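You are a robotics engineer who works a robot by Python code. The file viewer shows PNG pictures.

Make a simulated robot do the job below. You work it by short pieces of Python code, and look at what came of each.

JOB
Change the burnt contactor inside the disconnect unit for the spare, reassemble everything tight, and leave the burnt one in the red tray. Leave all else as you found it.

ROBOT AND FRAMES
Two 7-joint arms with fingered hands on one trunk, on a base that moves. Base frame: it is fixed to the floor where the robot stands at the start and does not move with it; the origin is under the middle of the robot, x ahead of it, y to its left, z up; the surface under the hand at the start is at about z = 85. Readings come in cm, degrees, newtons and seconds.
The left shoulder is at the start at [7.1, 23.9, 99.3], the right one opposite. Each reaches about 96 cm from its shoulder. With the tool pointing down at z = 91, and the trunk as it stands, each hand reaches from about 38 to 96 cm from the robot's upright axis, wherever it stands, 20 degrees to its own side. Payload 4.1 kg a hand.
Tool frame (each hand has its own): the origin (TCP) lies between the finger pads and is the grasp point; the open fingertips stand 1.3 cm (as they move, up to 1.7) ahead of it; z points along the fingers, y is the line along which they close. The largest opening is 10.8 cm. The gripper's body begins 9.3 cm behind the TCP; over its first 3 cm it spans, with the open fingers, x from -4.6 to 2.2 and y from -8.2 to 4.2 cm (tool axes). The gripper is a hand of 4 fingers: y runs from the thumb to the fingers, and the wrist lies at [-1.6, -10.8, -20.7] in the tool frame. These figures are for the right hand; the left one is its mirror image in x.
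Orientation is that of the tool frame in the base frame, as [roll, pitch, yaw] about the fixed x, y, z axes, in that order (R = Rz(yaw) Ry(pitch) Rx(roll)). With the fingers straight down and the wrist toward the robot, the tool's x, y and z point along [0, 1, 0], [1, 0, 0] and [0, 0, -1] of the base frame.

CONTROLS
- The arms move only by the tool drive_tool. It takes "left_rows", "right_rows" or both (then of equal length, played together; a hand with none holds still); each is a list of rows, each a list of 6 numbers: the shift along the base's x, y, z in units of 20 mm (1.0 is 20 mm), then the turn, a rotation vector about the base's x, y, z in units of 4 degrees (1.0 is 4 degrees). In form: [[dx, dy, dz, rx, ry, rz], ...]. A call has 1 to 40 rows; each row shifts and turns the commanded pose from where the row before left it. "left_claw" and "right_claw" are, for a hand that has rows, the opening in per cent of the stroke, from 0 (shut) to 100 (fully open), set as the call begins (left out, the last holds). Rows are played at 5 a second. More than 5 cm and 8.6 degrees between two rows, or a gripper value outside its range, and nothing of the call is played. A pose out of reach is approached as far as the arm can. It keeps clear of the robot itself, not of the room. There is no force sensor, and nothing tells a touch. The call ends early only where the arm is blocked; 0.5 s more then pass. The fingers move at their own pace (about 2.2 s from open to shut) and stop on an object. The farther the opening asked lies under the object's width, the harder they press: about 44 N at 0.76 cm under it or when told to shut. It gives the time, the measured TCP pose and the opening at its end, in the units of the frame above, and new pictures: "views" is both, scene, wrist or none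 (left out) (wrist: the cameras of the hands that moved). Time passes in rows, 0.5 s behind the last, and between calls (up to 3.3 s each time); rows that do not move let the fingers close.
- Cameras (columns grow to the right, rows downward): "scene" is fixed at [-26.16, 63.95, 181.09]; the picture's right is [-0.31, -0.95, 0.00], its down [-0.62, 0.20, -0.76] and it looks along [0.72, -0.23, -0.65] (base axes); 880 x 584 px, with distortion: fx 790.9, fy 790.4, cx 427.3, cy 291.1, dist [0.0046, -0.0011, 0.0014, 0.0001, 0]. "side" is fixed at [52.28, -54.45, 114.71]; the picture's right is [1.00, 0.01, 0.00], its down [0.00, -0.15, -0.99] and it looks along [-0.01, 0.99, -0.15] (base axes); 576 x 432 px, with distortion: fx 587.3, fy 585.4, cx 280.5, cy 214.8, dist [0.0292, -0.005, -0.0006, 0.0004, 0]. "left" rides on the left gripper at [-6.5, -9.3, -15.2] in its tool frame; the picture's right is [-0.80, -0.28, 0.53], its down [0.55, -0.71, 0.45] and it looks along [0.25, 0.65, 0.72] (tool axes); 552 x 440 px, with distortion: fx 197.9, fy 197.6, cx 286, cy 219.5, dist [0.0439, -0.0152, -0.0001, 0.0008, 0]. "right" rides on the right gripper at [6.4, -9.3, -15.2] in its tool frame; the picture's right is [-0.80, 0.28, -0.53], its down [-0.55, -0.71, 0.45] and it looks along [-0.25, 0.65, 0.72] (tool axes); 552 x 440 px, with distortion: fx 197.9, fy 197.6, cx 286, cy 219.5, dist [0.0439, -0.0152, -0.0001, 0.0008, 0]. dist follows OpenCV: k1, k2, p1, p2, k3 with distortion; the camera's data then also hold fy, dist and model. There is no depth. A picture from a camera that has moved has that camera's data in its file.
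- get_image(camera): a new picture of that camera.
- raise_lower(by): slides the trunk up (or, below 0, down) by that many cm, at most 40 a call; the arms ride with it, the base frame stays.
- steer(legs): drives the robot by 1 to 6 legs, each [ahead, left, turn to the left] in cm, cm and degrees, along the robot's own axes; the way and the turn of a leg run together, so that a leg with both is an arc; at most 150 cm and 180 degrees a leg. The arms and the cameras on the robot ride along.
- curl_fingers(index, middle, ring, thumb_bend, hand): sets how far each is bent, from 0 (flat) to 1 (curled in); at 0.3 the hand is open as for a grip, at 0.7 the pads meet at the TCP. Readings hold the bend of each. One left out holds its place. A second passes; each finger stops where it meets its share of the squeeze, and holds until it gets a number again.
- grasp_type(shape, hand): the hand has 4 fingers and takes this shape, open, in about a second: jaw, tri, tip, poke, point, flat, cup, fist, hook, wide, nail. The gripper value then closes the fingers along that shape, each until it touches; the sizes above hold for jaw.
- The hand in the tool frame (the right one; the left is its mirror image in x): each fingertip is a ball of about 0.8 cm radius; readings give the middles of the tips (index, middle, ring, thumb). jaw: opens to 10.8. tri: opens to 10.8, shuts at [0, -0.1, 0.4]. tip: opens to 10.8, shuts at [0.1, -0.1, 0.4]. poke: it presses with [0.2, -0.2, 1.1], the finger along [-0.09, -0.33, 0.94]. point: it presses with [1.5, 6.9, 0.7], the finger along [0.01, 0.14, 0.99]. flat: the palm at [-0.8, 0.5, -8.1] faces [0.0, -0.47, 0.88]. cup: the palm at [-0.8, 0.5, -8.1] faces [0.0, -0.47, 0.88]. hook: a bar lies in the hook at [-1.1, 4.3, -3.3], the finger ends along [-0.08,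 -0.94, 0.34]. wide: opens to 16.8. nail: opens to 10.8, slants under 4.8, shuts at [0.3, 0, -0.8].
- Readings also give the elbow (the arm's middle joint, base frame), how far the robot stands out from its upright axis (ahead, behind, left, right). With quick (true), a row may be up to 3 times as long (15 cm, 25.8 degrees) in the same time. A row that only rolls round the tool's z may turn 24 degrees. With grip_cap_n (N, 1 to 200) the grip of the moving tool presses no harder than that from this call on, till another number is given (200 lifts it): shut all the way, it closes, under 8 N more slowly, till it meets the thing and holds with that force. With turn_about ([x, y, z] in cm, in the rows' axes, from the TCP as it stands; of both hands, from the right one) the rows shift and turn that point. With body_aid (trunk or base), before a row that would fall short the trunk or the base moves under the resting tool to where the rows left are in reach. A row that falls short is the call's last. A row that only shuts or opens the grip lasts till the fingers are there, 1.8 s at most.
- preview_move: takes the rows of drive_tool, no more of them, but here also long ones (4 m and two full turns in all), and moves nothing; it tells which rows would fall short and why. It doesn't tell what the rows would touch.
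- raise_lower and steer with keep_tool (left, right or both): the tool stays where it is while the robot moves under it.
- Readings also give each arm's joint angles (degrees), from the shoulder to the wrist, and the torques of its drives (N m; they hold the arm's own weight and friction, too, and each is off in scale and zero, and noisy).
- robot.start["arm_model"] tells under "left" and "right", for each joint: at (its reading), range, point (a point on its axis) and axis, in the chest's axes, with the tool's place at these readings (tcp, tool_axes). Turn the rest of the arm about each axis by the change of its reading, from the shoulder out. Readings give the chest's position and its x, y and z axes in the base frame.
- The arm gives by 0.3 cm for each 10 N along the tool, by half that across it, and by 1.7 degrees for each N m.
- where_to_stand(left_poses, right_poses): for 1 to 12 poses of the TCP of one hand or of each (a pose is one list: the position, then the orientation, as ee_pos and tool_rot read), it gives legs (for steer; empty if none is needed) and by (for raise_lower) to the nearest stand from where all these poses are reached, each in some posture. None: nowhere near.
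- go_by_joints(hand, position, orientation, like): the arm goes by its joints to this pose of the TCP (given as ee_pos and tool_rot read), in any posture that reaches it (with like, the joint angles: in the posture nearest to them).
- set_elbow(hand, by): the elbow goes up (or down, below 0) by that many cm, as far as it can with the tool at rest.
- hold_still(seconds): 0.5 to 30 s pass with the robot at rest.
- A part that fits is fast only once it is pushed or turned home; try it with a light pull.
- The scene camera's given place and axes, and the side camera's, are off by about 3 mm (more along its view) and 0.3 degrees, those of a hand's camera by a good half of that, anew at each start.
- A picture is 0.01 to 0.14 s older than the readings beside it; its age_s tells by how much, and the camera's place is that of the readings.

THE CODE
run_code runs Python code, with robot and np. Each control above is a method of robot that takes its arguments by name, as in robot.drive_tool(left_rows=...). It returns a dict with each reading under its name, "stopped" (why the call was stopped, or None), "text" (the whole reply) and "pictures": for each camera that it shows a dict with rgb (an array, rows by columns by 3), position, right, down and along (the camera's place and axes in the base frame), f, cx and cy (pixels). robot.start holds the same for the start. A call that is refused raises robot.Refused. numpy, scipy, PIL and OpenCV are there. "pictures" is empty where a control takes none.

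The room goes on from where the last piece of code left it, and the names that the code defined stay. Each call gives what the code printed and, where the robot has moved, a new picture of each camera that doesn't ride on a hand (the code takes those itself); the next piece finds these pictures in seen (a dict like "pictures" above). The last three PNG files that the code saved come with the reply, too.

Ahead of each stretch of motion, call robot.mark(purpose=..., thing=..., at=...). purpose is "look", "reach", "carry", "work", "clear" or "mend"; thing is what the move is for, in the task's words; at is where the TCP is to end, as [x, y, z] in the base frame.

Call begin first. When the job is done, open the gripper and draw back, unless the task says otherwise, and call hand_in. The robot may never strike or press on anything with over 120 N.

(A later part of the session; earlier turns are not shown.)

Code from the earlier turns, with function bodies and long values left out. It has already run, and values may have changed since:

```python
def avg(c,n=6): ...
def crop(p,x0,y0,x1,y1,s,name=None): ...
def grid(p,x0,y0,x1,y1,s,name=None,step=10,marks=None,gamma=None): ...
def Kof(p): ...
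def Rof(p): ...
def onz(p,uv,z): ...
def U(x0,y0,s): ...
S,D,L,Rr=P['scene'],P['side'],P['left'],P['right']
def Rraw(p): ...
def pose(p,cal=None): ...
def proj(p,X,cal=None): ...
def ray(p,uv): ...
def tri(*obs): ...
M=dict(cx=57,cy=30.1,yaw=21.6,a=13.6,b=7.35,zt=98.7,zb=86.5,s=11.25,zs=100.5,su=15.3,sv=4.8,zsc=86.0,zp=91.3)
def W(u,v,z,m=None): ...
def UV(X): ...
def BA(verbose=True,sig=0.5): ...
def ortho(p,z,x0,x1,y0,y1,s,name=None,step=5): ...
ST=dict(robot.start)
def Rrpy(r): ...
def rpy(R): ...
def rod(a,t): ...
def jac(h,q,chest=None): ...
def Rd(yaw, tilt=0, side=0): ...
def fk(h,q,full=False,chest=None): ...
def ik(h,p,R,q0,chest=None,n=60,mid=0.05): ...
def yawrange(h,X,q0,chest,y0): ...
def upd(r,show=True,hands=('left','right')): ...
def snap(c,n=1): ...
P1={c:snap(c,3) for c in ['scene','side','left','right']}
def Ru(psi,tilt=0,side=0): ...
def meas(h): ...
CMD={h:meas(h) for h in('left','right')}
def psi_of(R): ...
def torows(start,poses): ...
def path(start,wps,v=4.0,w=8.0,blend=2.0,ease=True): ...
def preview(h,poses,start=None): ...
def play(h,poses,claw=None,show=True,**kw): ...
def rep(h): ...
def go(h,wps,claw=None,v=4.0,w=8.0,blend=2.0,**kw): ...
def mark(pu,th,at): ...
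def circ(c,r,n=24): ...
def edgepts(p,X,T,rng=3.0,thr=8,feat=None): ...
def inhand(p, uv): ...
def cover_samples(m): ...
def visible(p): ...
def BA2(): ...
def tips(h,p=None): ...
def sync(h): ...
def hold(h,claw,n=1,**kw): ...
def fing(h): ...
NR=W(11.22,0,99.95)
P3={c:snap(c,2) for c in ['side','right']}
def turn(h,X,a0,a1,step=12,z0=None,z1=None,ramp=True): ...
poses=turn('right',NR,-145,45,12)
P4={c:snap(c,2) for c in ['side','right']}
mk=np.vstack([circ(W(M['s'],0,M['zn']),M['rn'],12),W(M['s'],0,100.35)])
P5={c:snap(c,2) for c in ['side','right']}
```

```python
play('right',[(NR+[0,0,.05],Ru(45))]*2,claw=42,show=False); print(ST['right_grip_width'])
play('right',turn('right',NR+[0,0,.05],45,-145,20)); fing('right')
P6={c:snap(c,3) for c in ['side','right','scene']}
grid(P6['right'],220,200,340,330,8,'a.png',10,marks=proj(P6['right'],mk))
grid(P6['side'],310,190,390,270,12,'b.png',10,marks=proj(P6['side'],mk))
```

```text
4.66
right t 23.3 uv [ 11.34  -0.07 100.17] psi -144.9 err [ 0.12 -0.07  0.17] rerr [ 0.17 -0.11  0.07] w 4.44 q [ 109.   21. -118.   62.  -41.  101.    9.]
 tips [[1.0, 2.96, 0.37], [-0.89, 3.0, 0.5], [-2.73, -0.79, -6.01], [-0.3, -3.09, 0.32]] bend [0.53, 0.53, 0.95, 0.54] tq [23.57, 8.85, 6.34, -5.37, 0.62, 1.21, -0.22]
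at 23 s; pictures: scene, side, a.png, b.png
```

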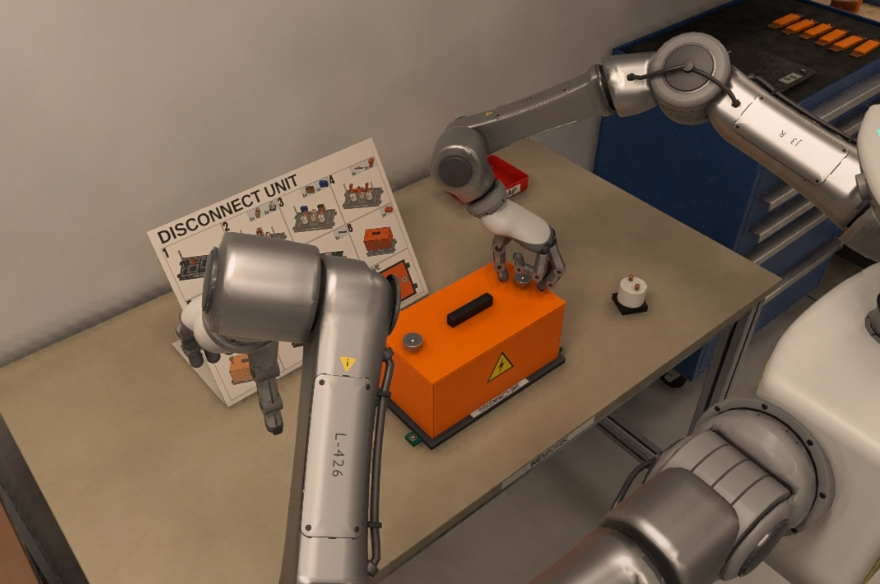

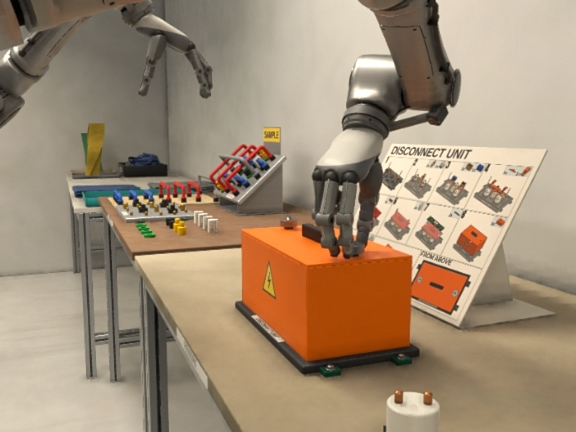

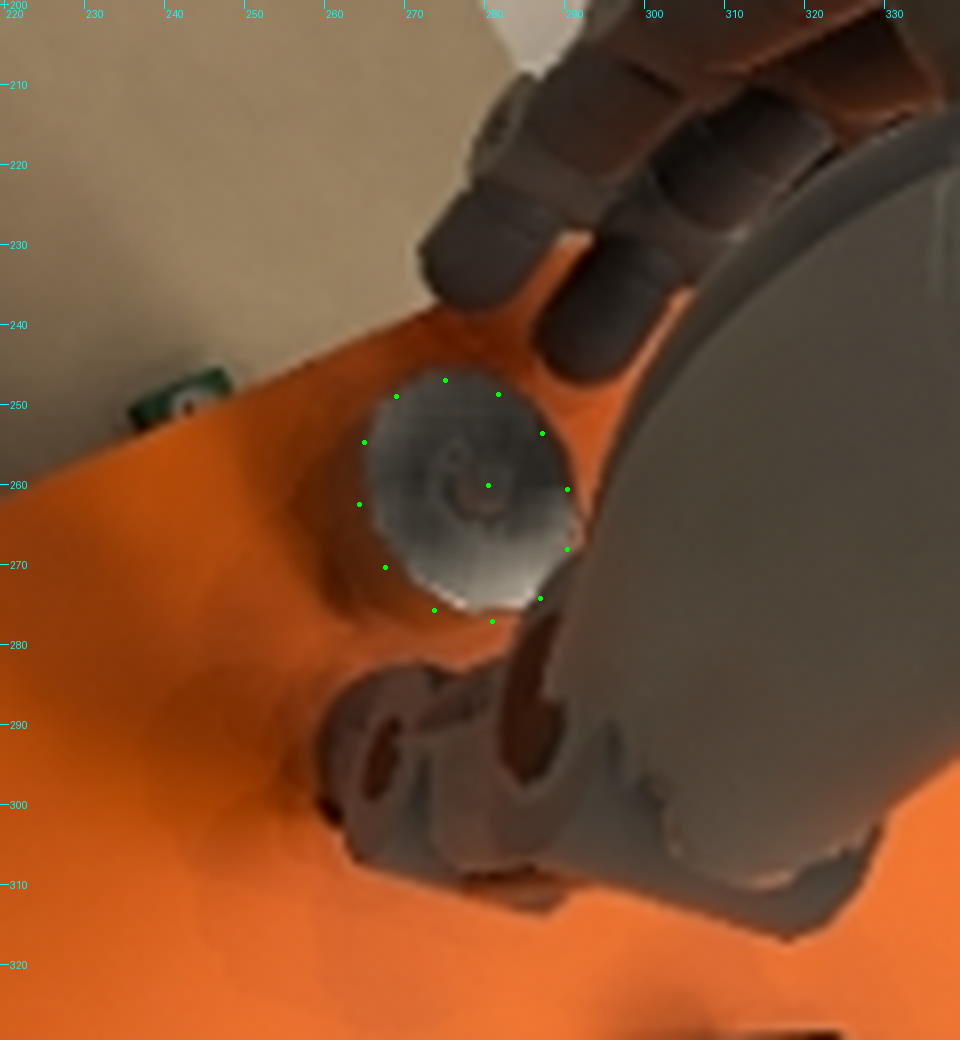

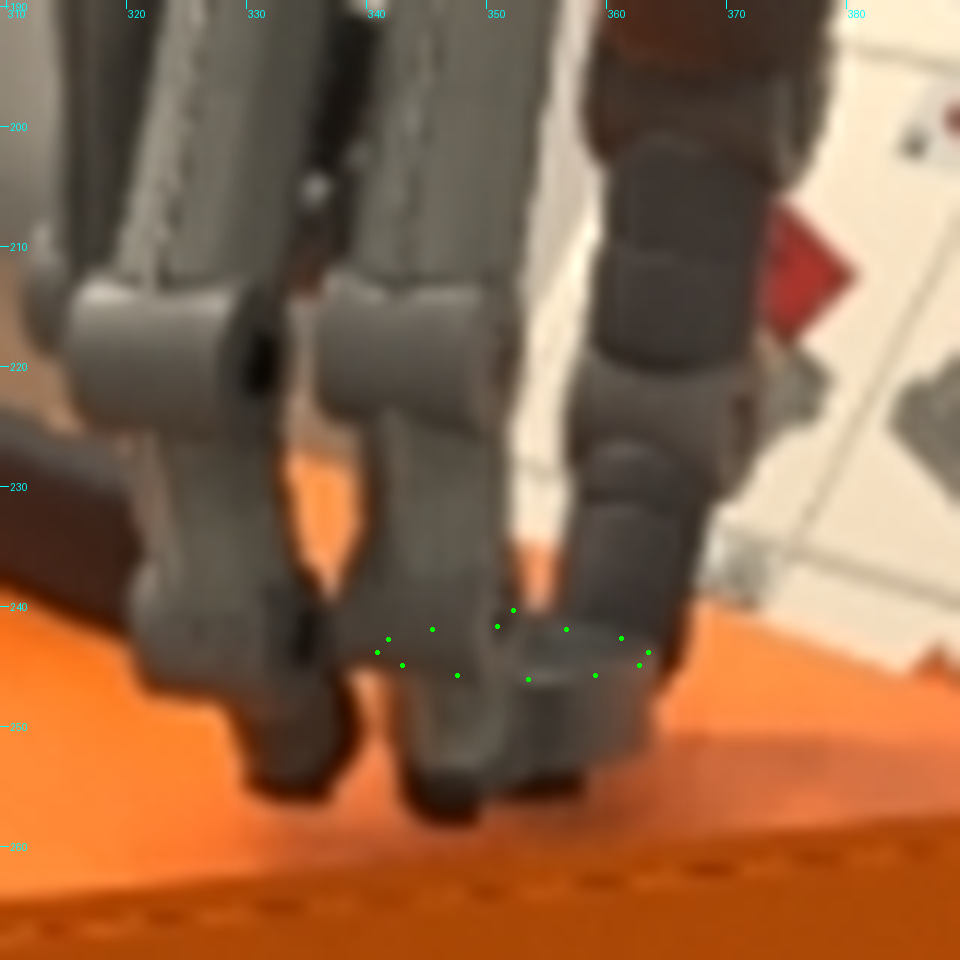

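```python
preview('right',turn('right',NR,-145,-260,10,ramp=False))
preview('right',turn('right',NR,-145,105,10,ramp=False))
preview('right',turn('right',NR,-145,-185,10,ramp=False)+turn('right',NR,-185,105,10,ramp=False))
q=ST['right_joint angles']
for a in range(-145,-240,-15):
    q,e=ik('right',NR,Ru(a),q); ps=fk('right',q,True)[2]; print(a,q.round(0),round(e,2),UV(ps[3]).round(0),UV(ps[5]).round(0))
print(UV(onz(S,(372,139),112)), tri((P1['scene'],(372.5,138)),(P1['side'],(547,149)))[0], UV(tri((P1['scene'],(372.5,138)),(P1['side'],(547,149)))[0]))
```

```text
every row is in reach
right fingertips at the last pose, as now bent (base frame): [[58.6, 21.7, 99.7], [60.2, 22.7, 99.6], [63.8, 20.4, 106.1], [62.9, 17.2, 99.8]]
right hand would fall short: row 21, 22, 23, 24, 25 (row 21: joint 7 at its end (1 is at the shoulder); short by 0.1 cm and 6.0 degrees; another posture of the arm reaches the last pose; with body_aid the robot looks for a place from which the rows are in reach)
right fingertips at the last pose, as now bent (base frame): [[58.4, 21.5, 99.7], [60.0, 22.6, 99.6], [63.7, 20.6, 106.1], [63.1, 17.4, 99.8]]
right hand would fall short: row 29, 30, 31, 32, 33 (row 29: joint 7 at its end (1 is at the shoulder); short by 0.0 cm and 6.0 degrees; another posture of the arm reaches the last pose; with body_aid the robot looks for a place from which the rows are in reach)
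right fingertips at the last pose, as now bent (base frame): [[58.4, 21.5, 99.7], [60.0, 22.6, 99.6], [63.7, 20.6, 106.1], [63.1, 17.4, 99.8]]
-145 [ 109.   20. -118.   60.  -41.  101.    9.] 0.0 [ 28. -11. 132.] [  4.   8. 121.]
-160 [ 107.   22. -118.   59.  -36.  100.   21.] 0.0 [ 30. -11. 131.] [  6.  10. 121.]
-175 [ 105.   25. -117.   61.  -31.   96.   33.] 0.0 [ 32. -11. 131.] [  9.  11. 121.]
-190 [ 103.   29. -115.   64.  -27.   90.   45.] 0.0 [ 35. -11. 130.] [ 11.  11. 121.]
-205 [ 102.   33. -114.   69.  -24.   81.   57.] 0.0 [ 38. -11. 131.] [ 14.  10. 121.]
-220 [ 102.   38. -113.   74.  -22.   72.   69.] 0.0 [ 41. -12. 131.] [ 17.   9. 121.]
-235 [ 102.   42. -113.   81.  -22.   60.   80.] 0.0 [ 44. -13. 132.] [ 19.   8. 121.]
[  6.29  33.01 112.  ] [ 91.96  35.61 111.21] [  7.51  34.59 111.21]
at 23 s; pictures: scene, side
```

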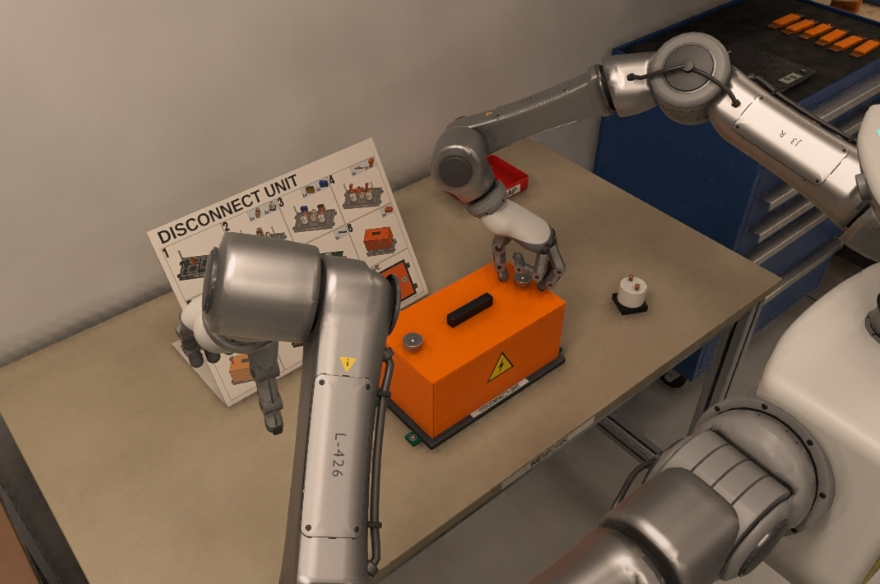

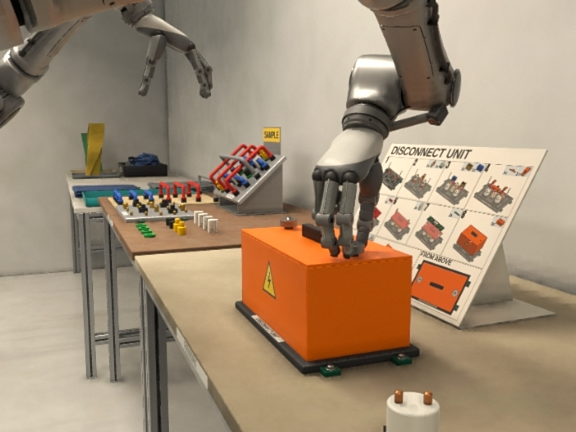

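```python
preview('right',turn('right',NR,-145,-345,10,ramp=False))
preview('right',turn('right',NR,-145,-305,20,ramp=False)+turn('right',NR,-305,55,15,ramp=False))
q=ST['right_joint angles']
for a in list(range(-145,-330,-20))+list(range(-305,70,30)):
    q,e=ik('right',NR,Ru(a),q); ps=fk('right',q,True)[2]; print(a,q.round(0),round(e,2),UV(ps[3]).round(0),UV(ps[5]).round(0))
```

```text
every row is in reach
right fingertips at the last pose, as now bent (base frame): [[62.9, 22.3, 99.7], [64.0, 20.7, 99.6], [62.0, 17.0, 106.1], [58.7, 17.6, 99.8]]
every row is in reach
right fingertips at the last pose, as now bent (base frame): [[60.8, 22.8, 99.7], [62.6, 22.4, 99.6], [63.5, 18.3, 106.1], [60.6, 16.6, 99.8]]
-145 [ 109.   20. -118.   60.  -41.  101.    9.] 0.0 [ 28. -11. 132.] [  4.   8. 121.]
-165 [ 106.   23. -118.   60.  -34.   99.   25.] 0.0 [ 31. -11. 131.] [  7.  10. 121.]
-185 [ 104.   28. -116.   63.  -28.   92.   41.] 0.0 [ 34. -11. 131.] [ 11.  11. 121.]
-205 [ 103.   33. -115.   69.  -23.   81.   57.] 0.0 [ 38. -11. 131.] [ 14.  10. 121.]
-225 [ 102.   39. -114.   77.  -21.   68.   72.] 0.0 [ 42. -12. 131.] [ 18.   9. 121.]
-245 [ 103.   45. -115.   85.  -21.   52.   87.] 0.0 [ 45. -13. 132.] [ 20.   6. 121.]
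-265 [ 105.   49. -118.   94.  -22.   36.  104.] 0.0 [ 47. -15. 134.] [ 22.   3. 121.]
-285 [ 112.   50. -126.  102.  -23.   19.  124.] 0.0 [ 47. -16. 138.] [ 22.  -1. 121.]
-305 [ 122.   45. -139.  110.  -19.    2.  142.] 0.0 [ 43. -18. 143.] [ 21.  -5. 121.]
-325 [ 129.   39. -145.  121.   11.  -17.  134.] 0.0 [ 38. -19. 146.] [ 19.  -8. 121.]
-305 [ 122.   45. -139.  113.   -3.   -1.  125.] 0.0 [ 43. -18. 143.] [ 21.  -5. 121.]
-275 [ 111.   49. -126.  100.  -14.   25.  106.] 0.0 [ 46. -16. 137.] [ 22.   1. 121.]
-245 [ 105.   44. -118.   86.  -17.   51.   85.] 0.0 [ 44. -14. 134.] [ 20.   6. 121.]
-215 [ 103.   36. -115.   73.  -21.   74.   64.] 0.0 [ 40. -12. 131.] [ 16.  10. 121.]
-185 [ 103.   28. -114.   62.  -29.   92.   42.] 0.0 [ 34. -11. 130.] [ 11.  11. 121.]
-155 [ 106.   22. -115.   59.  -40.  102.   18.] 0.0 [ 30. -11. 131.] [  5.   9. 121.]
-125 [ 110.   20. -115.   64.  -53.  102.   -4.] 0.0 [ 28. -12. 133.] [  1.   5. 121.]
-95 [ 113.   21. -113.   74.  -67.   97.  -23.] 0.0 [ 28. -13. 136.] [  0.  -1. 121.]
-65 [ 116.   25. -111.   87.  -82.   88.  -39.] 0.0 [ 29. -13. 138.] [  2.  -6. 121.]
-35 [ 117.   31. -109.   99.  -96.   77.  -55.] 0.0 [ 33. -14. 140.] [  6. -10. 121.]
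-5 [ 116.   39. -108.  107. -108.   62.  -76.] 0.0 [ 39. -15. 140.] [ 12. -11. 121.]
25 [ 113.   47. -108.  108. -108.   42. -107.] 0.0 [ 44. -16. 139.] [ 17.  -9. 121.]
55 [ 105.   52. -107.  102.  -80.   28. -167.] 0.02 [ 49. -16. 135.] [ 21.  -5. 121.]
at 23 s; pictures: scene, side
```

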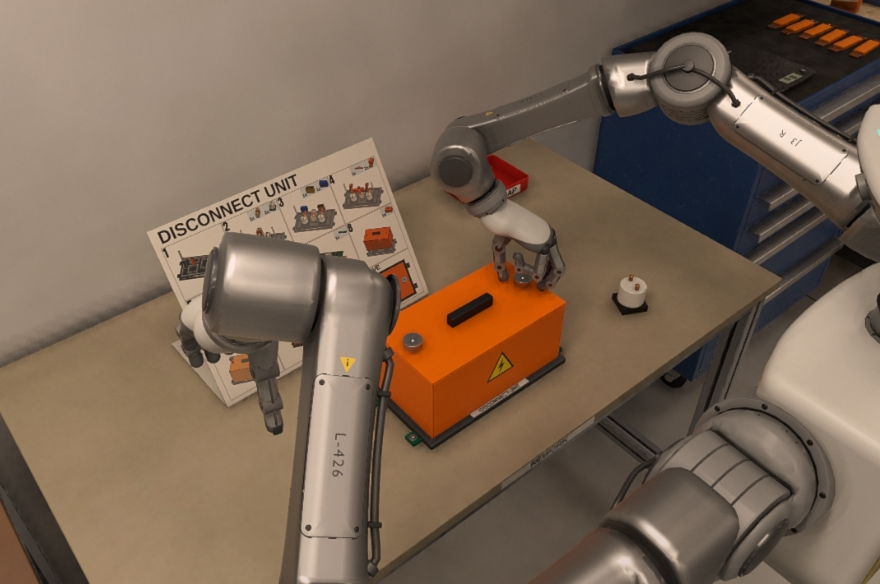

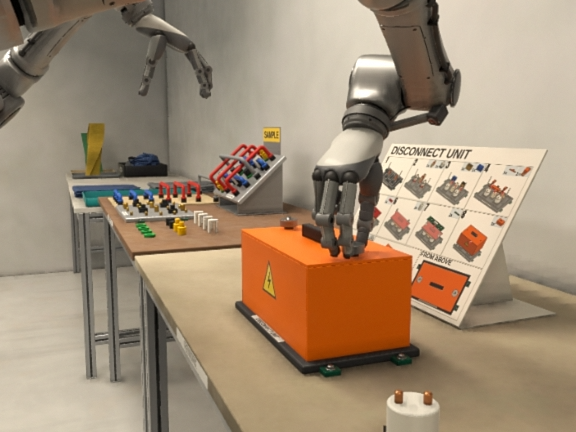

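```python
play('right',turn('right',NR+[0,0,.05],-145,-275,20))
hold('right',0,grip_cap_n=28); fing('right')
play('right',turn('right',NR,-275,45,15,z0=100.0,z1=100.0)); fing('right')
def hubz(p,sg=1,name=None):
    # lower edge of the nut's dark hub in the side picture, as a height
    X=W(sg*M['s'],0,98.3); uv=proj(p,X)[0]
    col=p['rgb'][int(uv[1])-30:int(uv[1])+8,int(uv[0])+1:int(uv[0])+4].astype(float).mean(1)
    return col[:,0].round(0)
P7={c:snap(c,3) for c in ['side','right']}
print(hubz(P1['side'])); print(hubz(P6['side'])); print(hubz(P7['side']))
grid(P7['right'],220,200,340,330,8,'a.png',10,marks=proj(P7['right'],mk))
grid(P7['side'],310,190,390,270,12,'b.png',10,marks=proj(P7['side'],mk))
```

```text
right t 25.3 uv [ 11.31  -0.05 100.13] psi 84.6 err [ 0.09 -0.05  0.13] rerr [-0.52  0.37 -0.43] w 4.44 q [ 112.   49. -127.  101.  -13.   25.  106.]
right t 27.0 uv [11.31  0.12 99.95] psi 84.9 err [ 0.09  0.12 -0.05] rerr [-0.34  0.11 -0.13] w 1.96 q [ 112.   49. -127.  101.  -13.   25.  106.]
 tips [[1.04, 1.66, 0.36], [-1.03, 1.74, 0.4], [-2.72, -0.74, -6.53], [-0.15, -1.91, 0.32]] bend [0.63, 0.63, 0.98, 0.62] tq [22.08, 4.49, 8.75, -3.83, 0.61, 0.13, -0.1]
right t 32.4 uv [ 11.3    0.01 100.21] psi 45.2 err [0.08 0.01 0.21] rerr [-0.14  0.17  0.17] w 1.7 q [ 113.   50. -115.  105.  -89.   25. -144.]
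 tips [[0.99, 1.65, 0.31], [-0.92, 1.7, 0.58], [-2.63, -0.5, -7.17], [-0.15, -1.91, 0.32]] bend [0.64, 0.63, 1.0, 0.62] tq [20.39, 6.18, 9.2, -5.7, 0.0, -0.61, -0.24]
[248. 250. 249. 229. 221. 242. 253. 253. 255. 255. 250. 245. 252. 252. 248. 221. 163. 125. 103. 126. 145. 145. 108.  95.  94.  95.  97. 100. 101.  95.  64.
  66. 116. 180. 207. 209. 186. 175.]
[244. 247. 245. 224. 218. 235. 245. 245. 250. 251. 231. 214. 208. 197. 176. 142.  95.  82.  76.  78.  88.  98.  70.  63.  65.  64.  62.  64.  65.  57.  45.
  70. 119. 138. 149. 160. 168. 170.]
[ 58.  74.  91.  88.  81.  77.  74.  75.  77.  83.  91. 102. 119. 137. 148. 140. 109.  93.  92.  91.  82.  76.  72.  67.  63.  63.  60.  57.  45.  39.  43.
  71. 113. 130. 136. 151. 165. 168.]
at 32 s; pictures: scene, side, a.png, b.png
```

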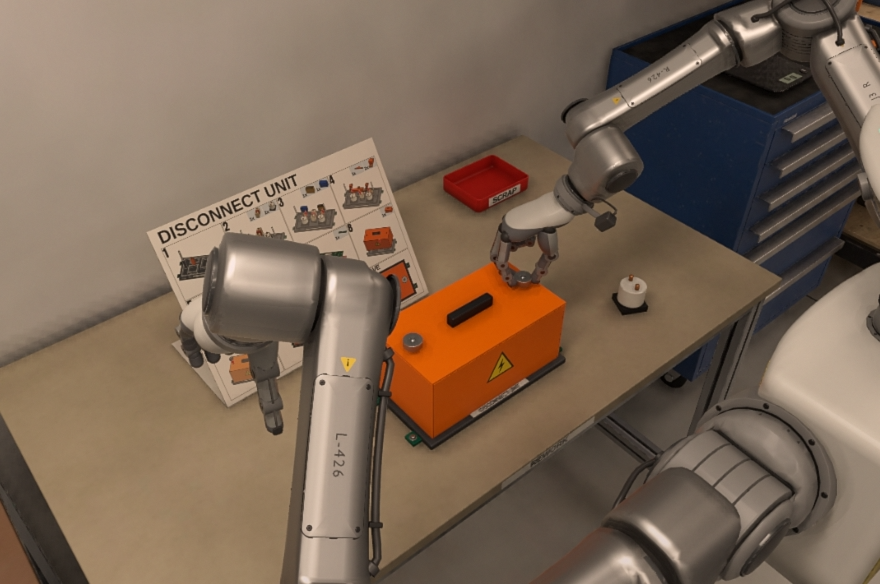

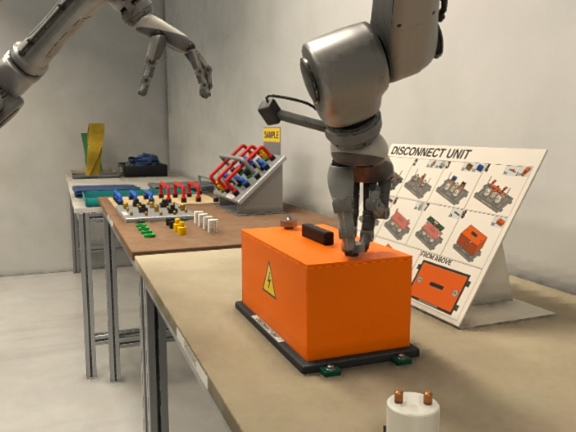

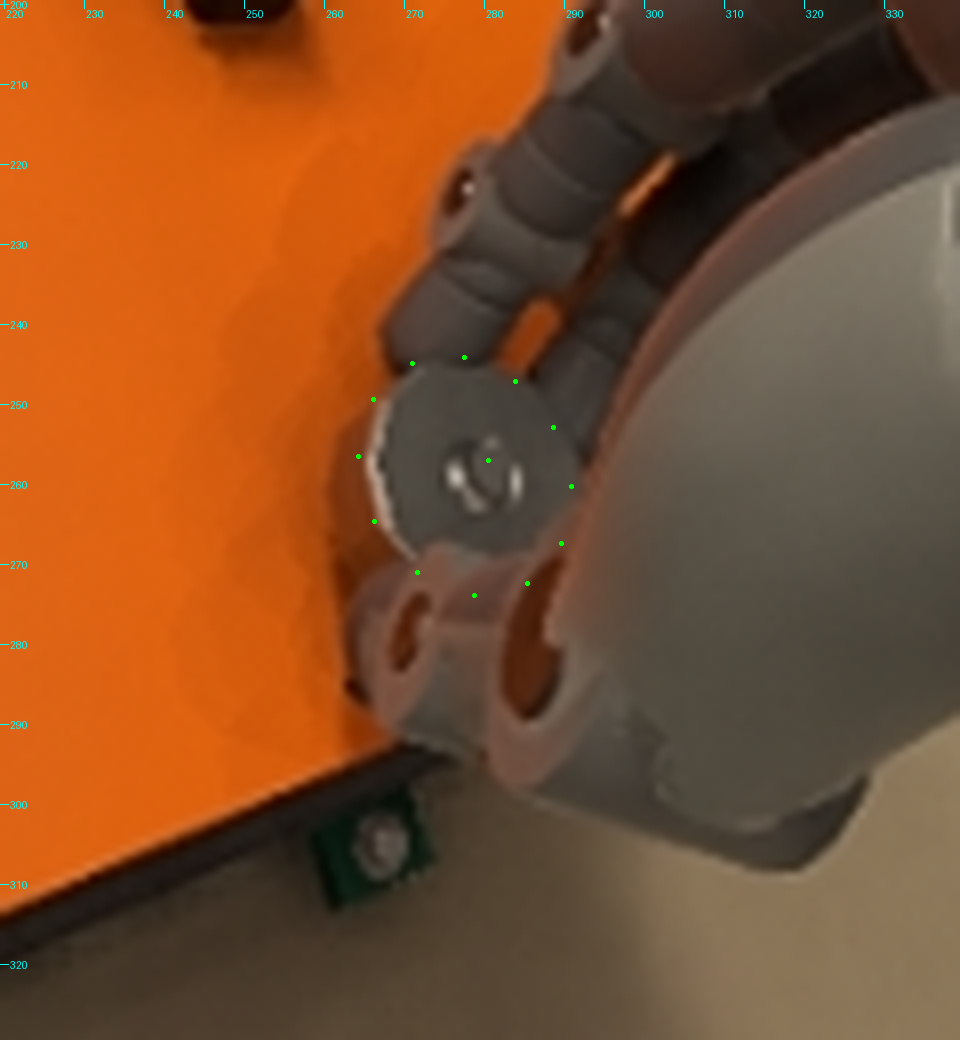

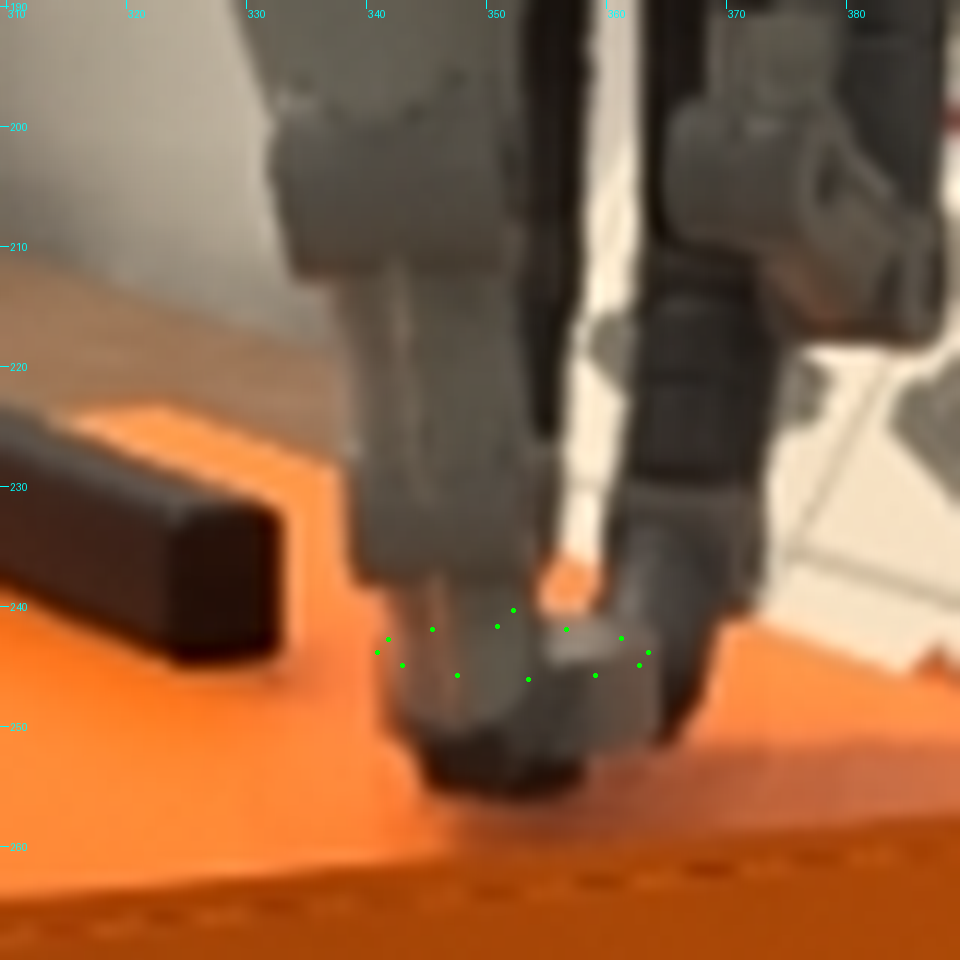

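```python
go('right',[(W(11.22,0,100.55),Ru(45))],v=0.5,blend=0); fing('right')
P8={c:snap(c,2) for c in ['side','right']}
grid(P8['side'],310,190,390,270,12,'b.png',10,marks=proj(P8['side'],mk))
```

```text
right t 33.3 uv [ 11.33  -0.05 100.26] psi 45.3 err [ 0.11 -0.05 -0.29] rerr [-0.38  0.39  0.27] w 1.73 q [ 113.   50. -115.  105.  -89.   25. -145.]
 tips [[1.01, 1.68, 0.38], [-1.07, 1.53, 0.46], [-2.63, -0.5, -7.17], [-0.07, -1.81, 0.22]] bend [0.63, 0.64, 1.0, 0.62] tq [25.17, 9.42, 11.05, -6.16, 0.18, -0.77, -0.12]
at 33 s; pictures: scene, side, b.png
```

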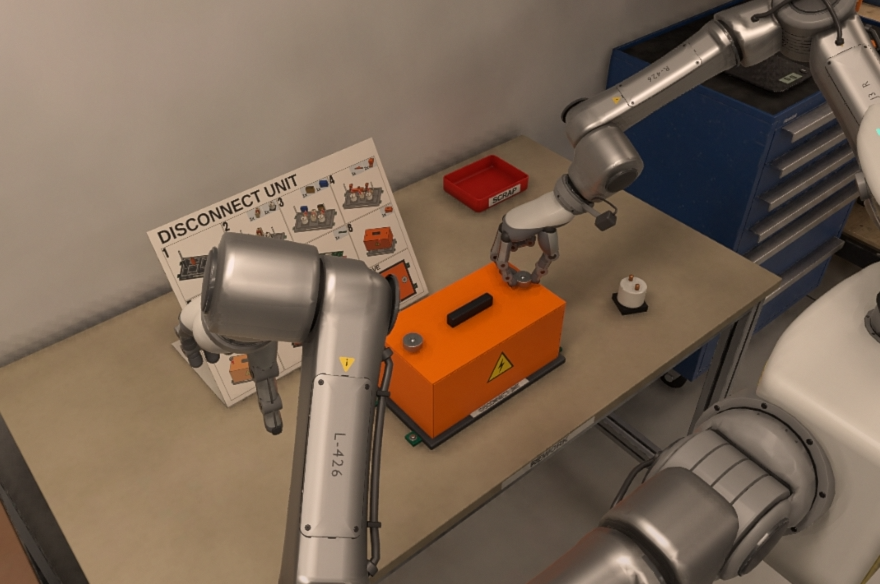

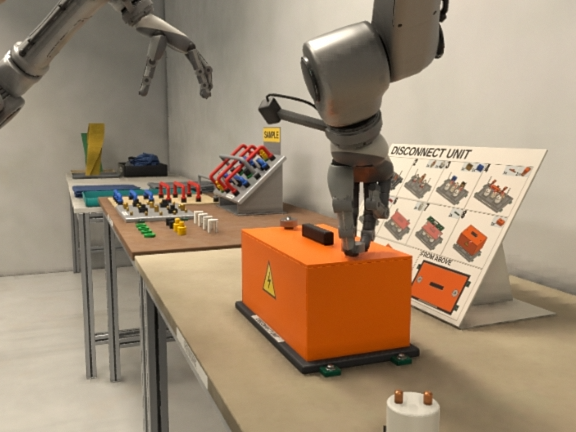

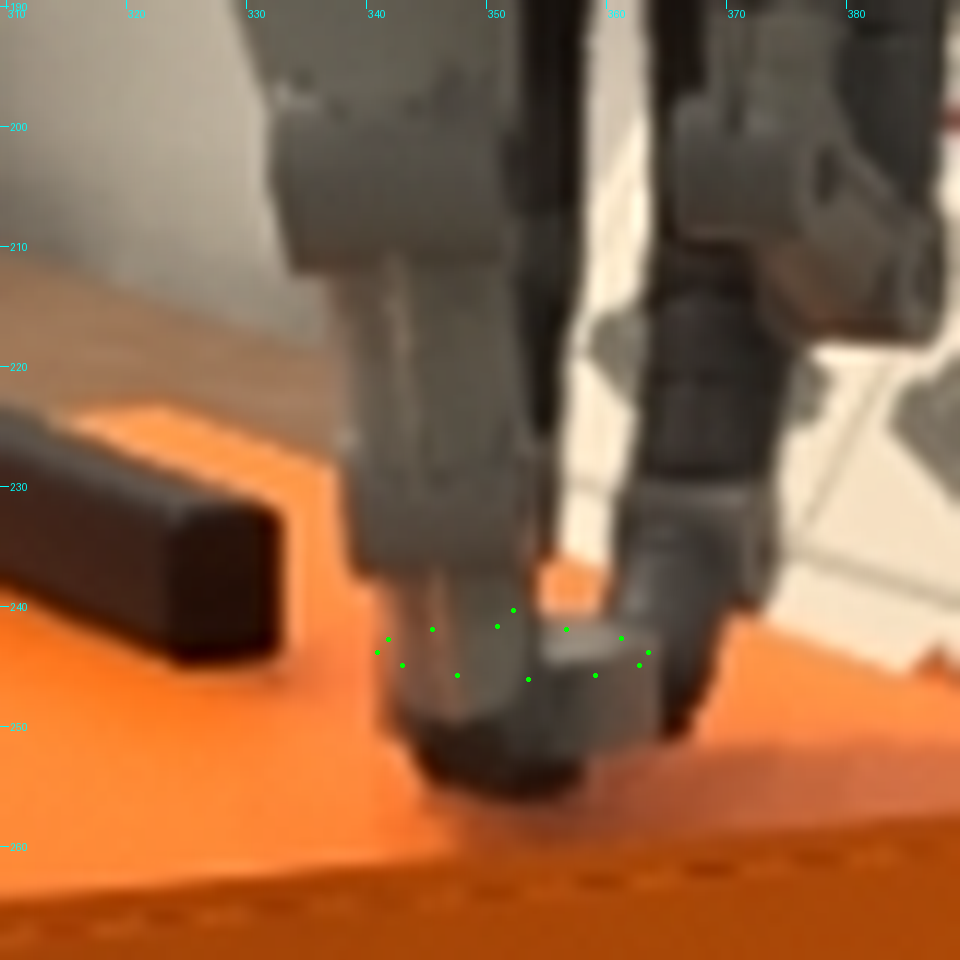

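```python
def stroke_off(h,sg,zg,a0,a1,cur,lift=0.5,cap=28):
    X=W(sg*11.22,0,zg)
    play(h,[(X,Ru(cur))]*3,claw=42,show=False)
    play(h,turn(h,X,cur,a0,22))
    hold(h,0,grip_cap_n=cap)
    play(h,turn(h,X,a0,a1,15,z0=zg,z1=zg+lift)); fing(h)
try: stroke_off('right',1,100.1,-275,45,45,0.6)
except robot.Refused as e: print('refused',e)
P9={c:snap(c,2) for c in ['side','right']}
grid(P9['right'],220,200,340,330,8,'a.png',10,marks=proj(P9['right'],mk))
grid(P9['side'],310,190,390,270,12,'b.png',10,marks=proj(P9['side'],mk))
```

```text
right t 38.1 uv [ 11.28  -0.22 100.35] psi 85.1 err [ 0.06 -0.22  0.25] rerr [-0.5   0.27  0.07] w 4.59 q [ 111.   49. -125.  100.  -16.   26.  108.]
right t 40.0 uv [ 11.3   -0.11 100.35] psi 85.1 err [ 0.08 -0.11  0.25] rerr [-0.15  0.16  0.07] w 1.8 q [ 111.   50. -125.  100.  -16.   26.  108.]
right t 45.3 uv [ 11.26  -0.12 100.55] psi 45.4 err [ 0.04 -0.12 -0.15] rerr [-0.29  0.34  0.37] w 1.66 q [ 112.   51. -112.  105.  -90.   27. -145.]
 tips [[0.96, 1.65, 0.43], [-0.88, 1.69, 0.54], [-2.67, -0.41, -7.1], [-0.09, -1.78, 0.22]] bend [0.64, 0.63, 1.0, 0.61] tq [24.33, 8.48, 11.67, -6.28, 0.19, -0.56, -0.2]
at 45 s; pictures: scene, side, a.png, b.png
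```

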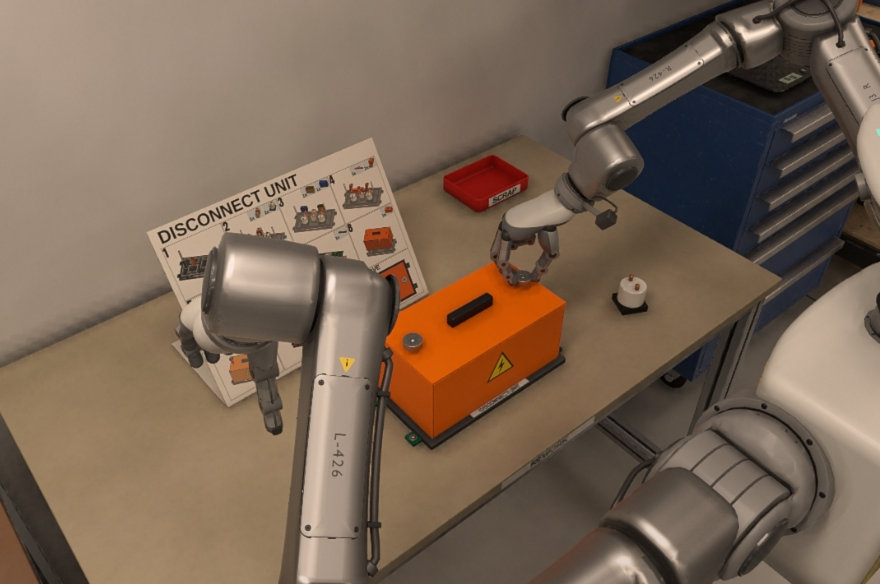

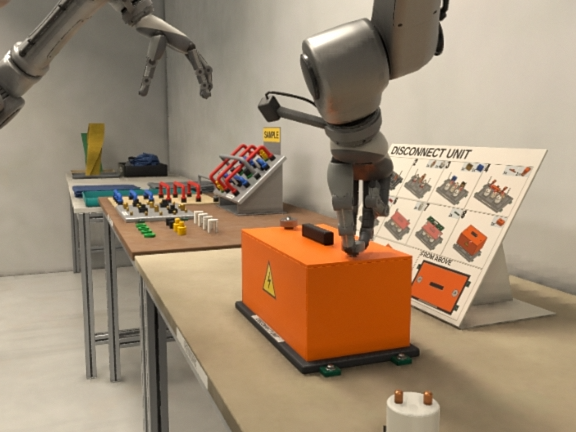

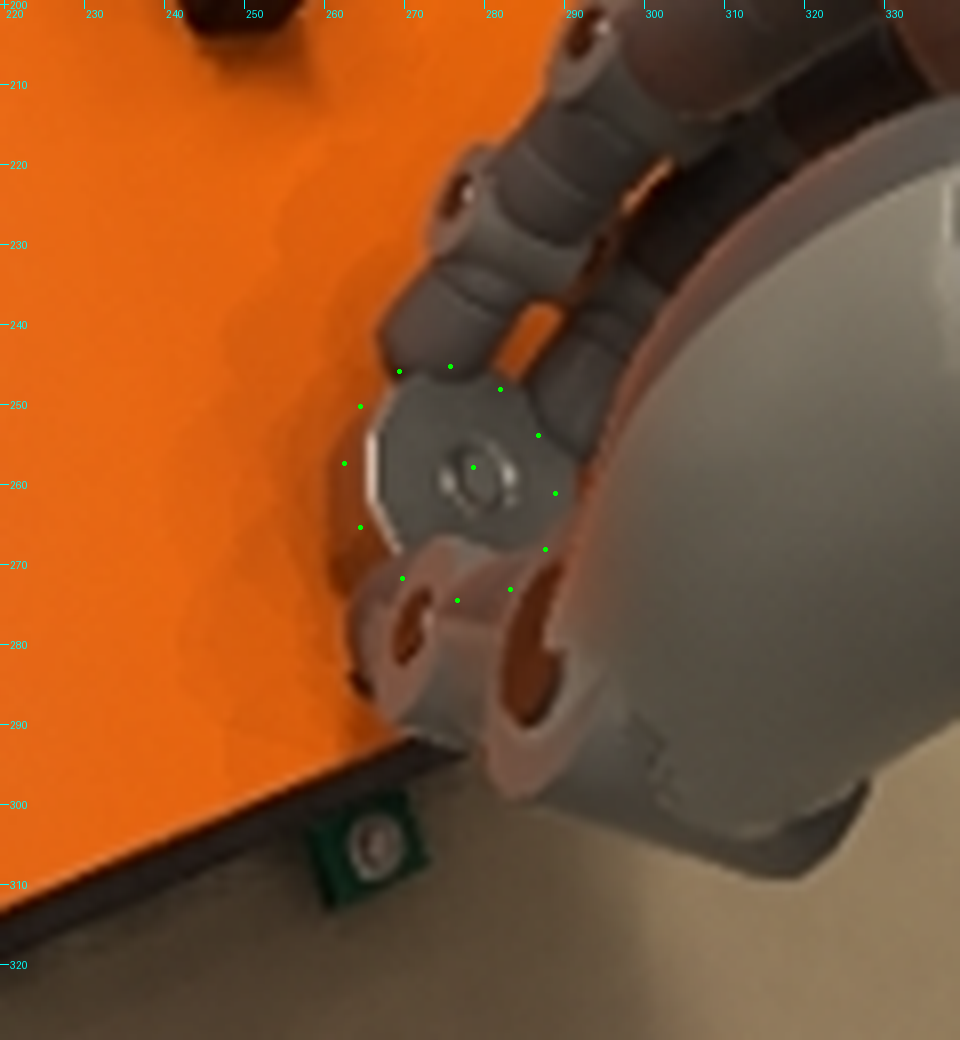

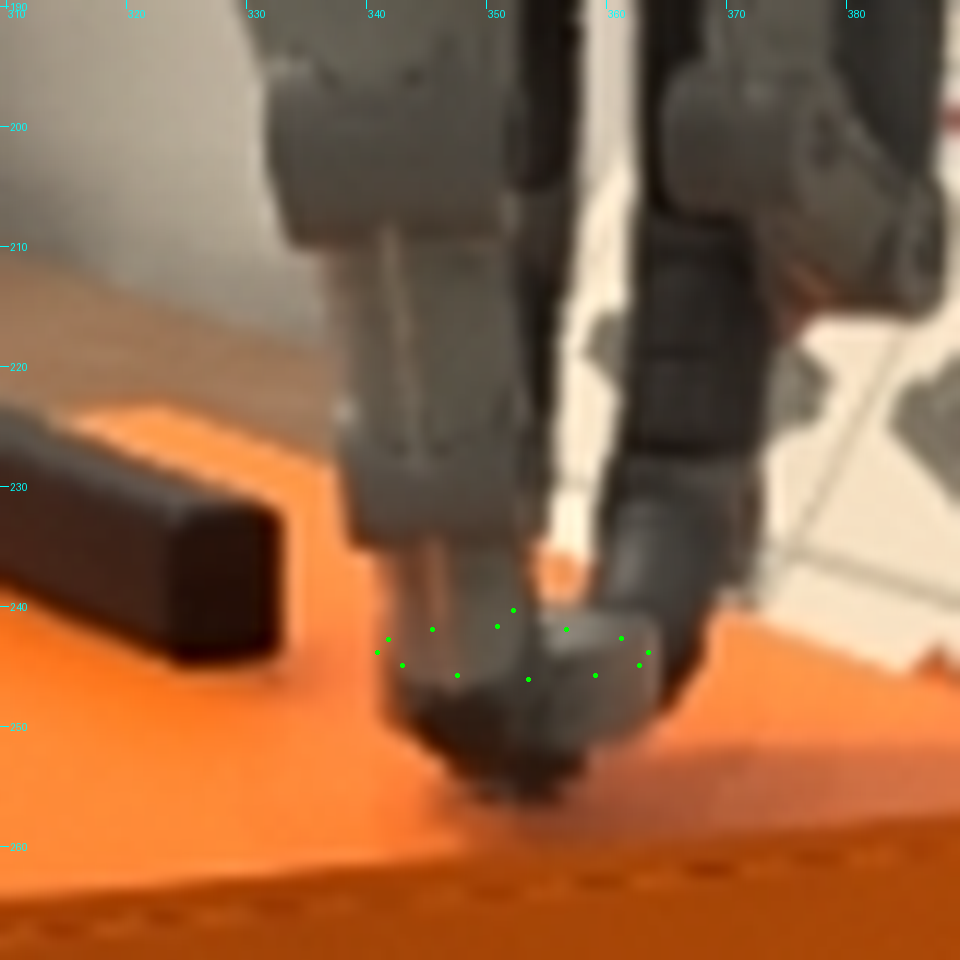

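```python
stroke_off('right',1,100.05,-275,45,45,0.65)
P9={c:snap(c,2) for c in ['side','right']}
grid(P9['right'],220,200,340,330,8,'a.png',10,marks=proj(P9['right'],mk))
grid(P9['side'],310,190,390,270,12,'b.png',10,marks=proj(P9['side'],mk))
```

```text
right t 50.1 uv [ 11.36  -0.15 100.27] psi 85.0 err [ 0.14 -0.15  0.22] rerr [-0.59  0.25 -0.03] w 4.64 q [ 109.   50. -121.   99.  -23.   28.  114.]
right t 51.6 uv [ 11.36  -0.13 100.22] psi 85.2 err [ 0.14 -0.13  0.17] rerr [-0.47  0.18  0.17] w 2.3 q [ 108.   50. -121.   99.  -23.   28.  114.]
right t 56.9 uv [ 11.18  -0.12 100.55] psi 45.2 err [-0.04 -0.12 -0.15] rerr [-0.15  0.4   0.17] w 1.76 q [ 109.   52. -108.  105.  -92.   30. -144.]
 tips [[1.13, 1.47, 0.4], [-0.97, 1.66, 0.39], [-2.64, -0.39, -7.08], [-0.21, -1.8, 0.19]] bend [0.64, 0.64, 1.0, 0.61] tq [24.06, 8.16, 11.74, -5.37, 0.23, -0.53, -0.19]
at 57 s; pictures: scene, side, a.png, b.png
```

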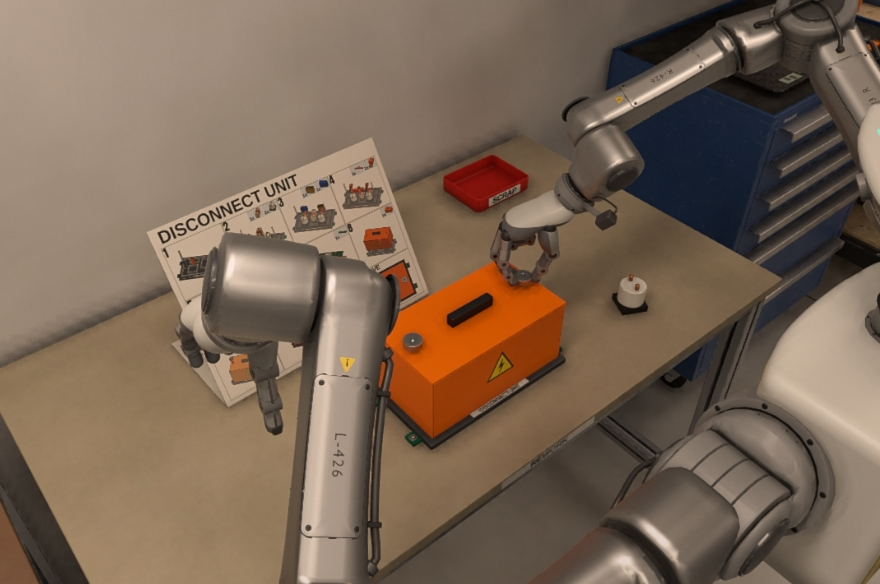

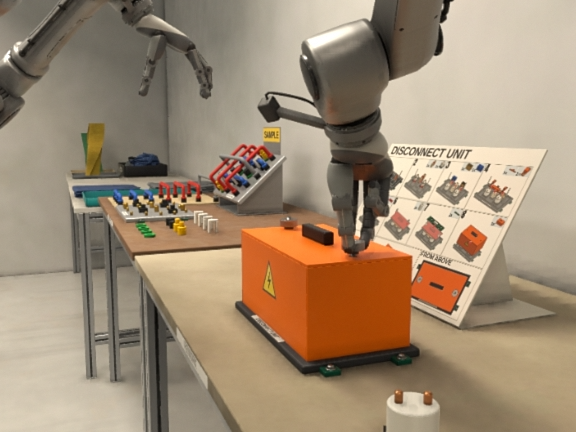

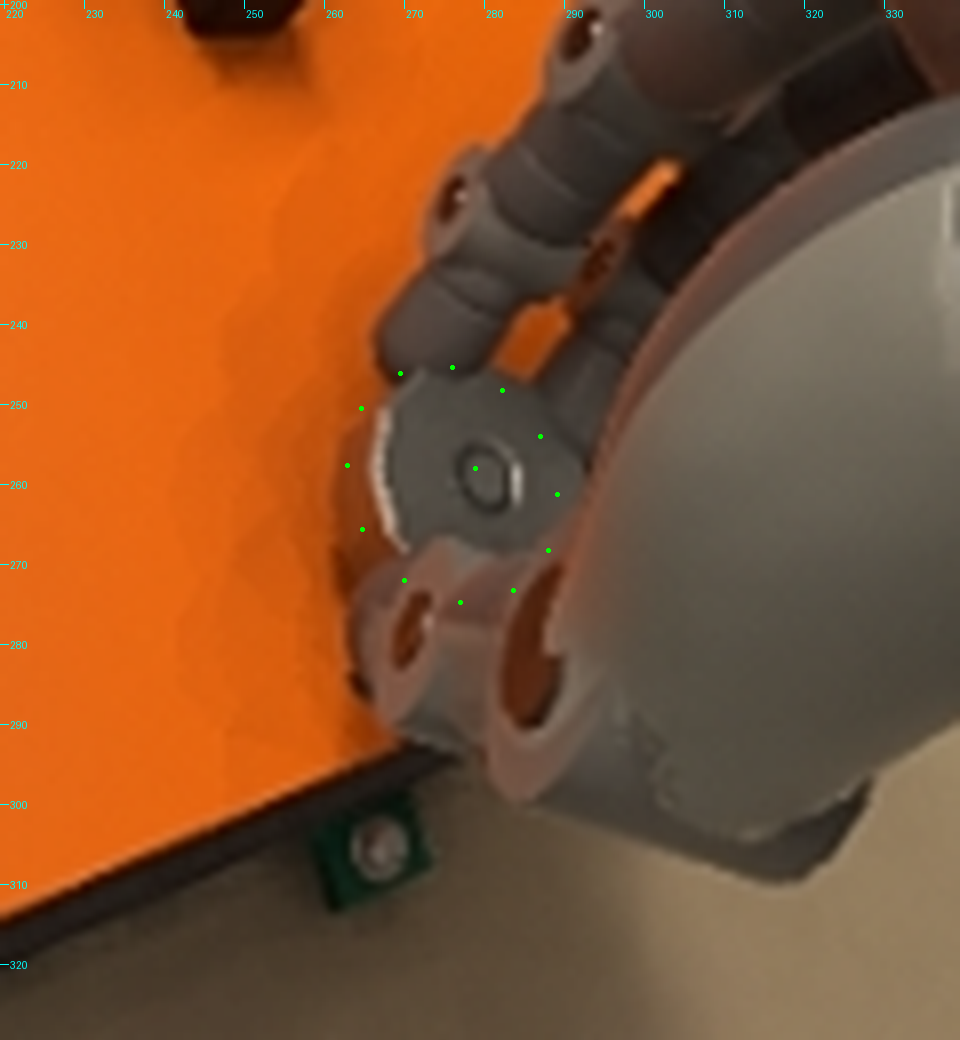

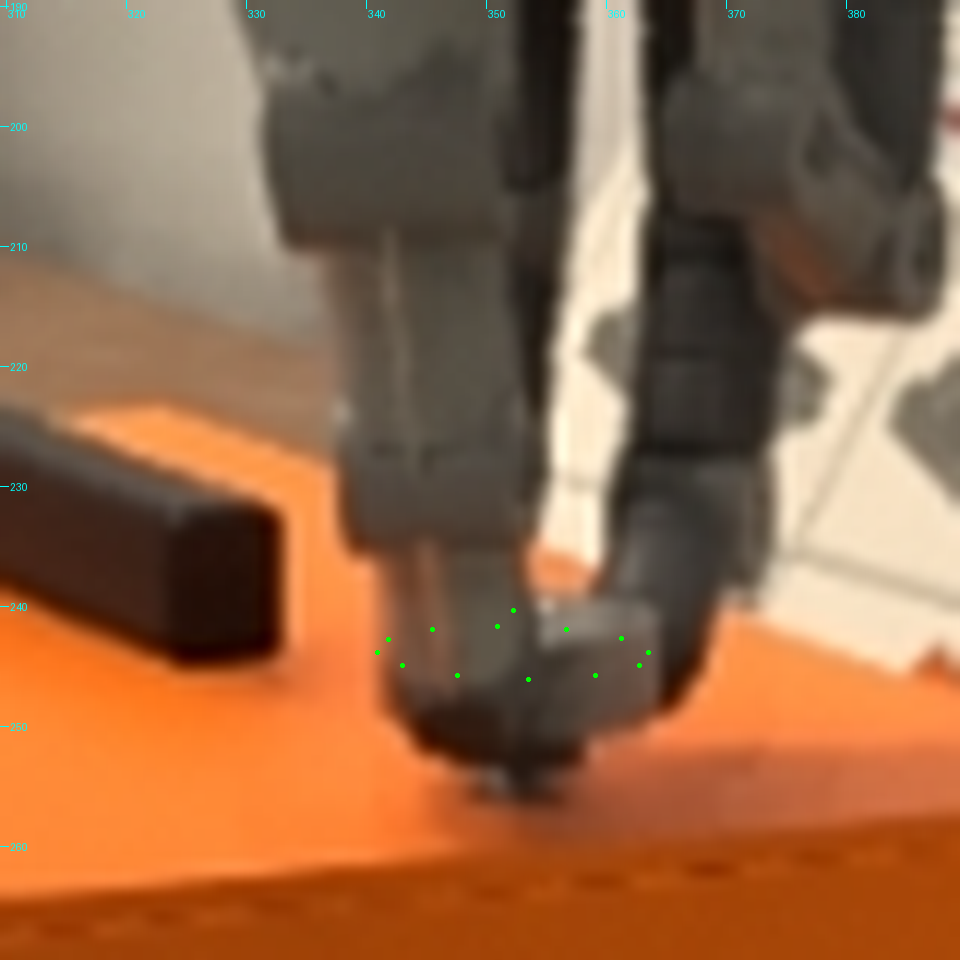

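```python
stroke_off('right',1,100.15,-275,45,45,0.75)
P9={c:snap(c,2) for c in ['side','right']}
grid(P9['right'],220,200,340,330,8,'a.png',10,marks=proj(P9['right'],mk))
grid(P9['side'],310,190,390,270,12,'b.png',10,marks=proj(P9['side'],mk))
```

```text
right t 61.7 uv [ 11.17  -0.08 100.56] psi 85.5 err [-0.05 -0.08  0.41] rerr [-0.5   0.27  0.47] w 4.65 q [ 108.   50. -120.   99.  -24.   28.  115.]
right t 64.6 uv [ 11.36  -0.   100.49] psi 85.7 err [ 0.14 -0.    0.34] rerr [-0.37  0.2   0.67] w 1.83 q [ 108.   50. -120.   98.  -24.   28.  114.]
right t 69.7 uv [ 11.27  -0.1  101.16] psi 45.7 err [ 0.05 -0.1   0.26] rerr [-0.1   0.26  0.67] w 1.83 q [ 109.   52. -107.  105.  -91.   31. -146.]
 tips [[0.9, 1.76, 0.38], [-0.98, 1.65, 0.39], [-2.74, -0.47, -7.08], [-0.19, -1.73, 0.28]] bend [0.63, 0.64, 1.0, 0.61] tq [20.08, 6.13, 8.92, -3.98, 0.22, -0.07, -0.26]
at 70 s; pictures: scene, side, a.png, b.png
```

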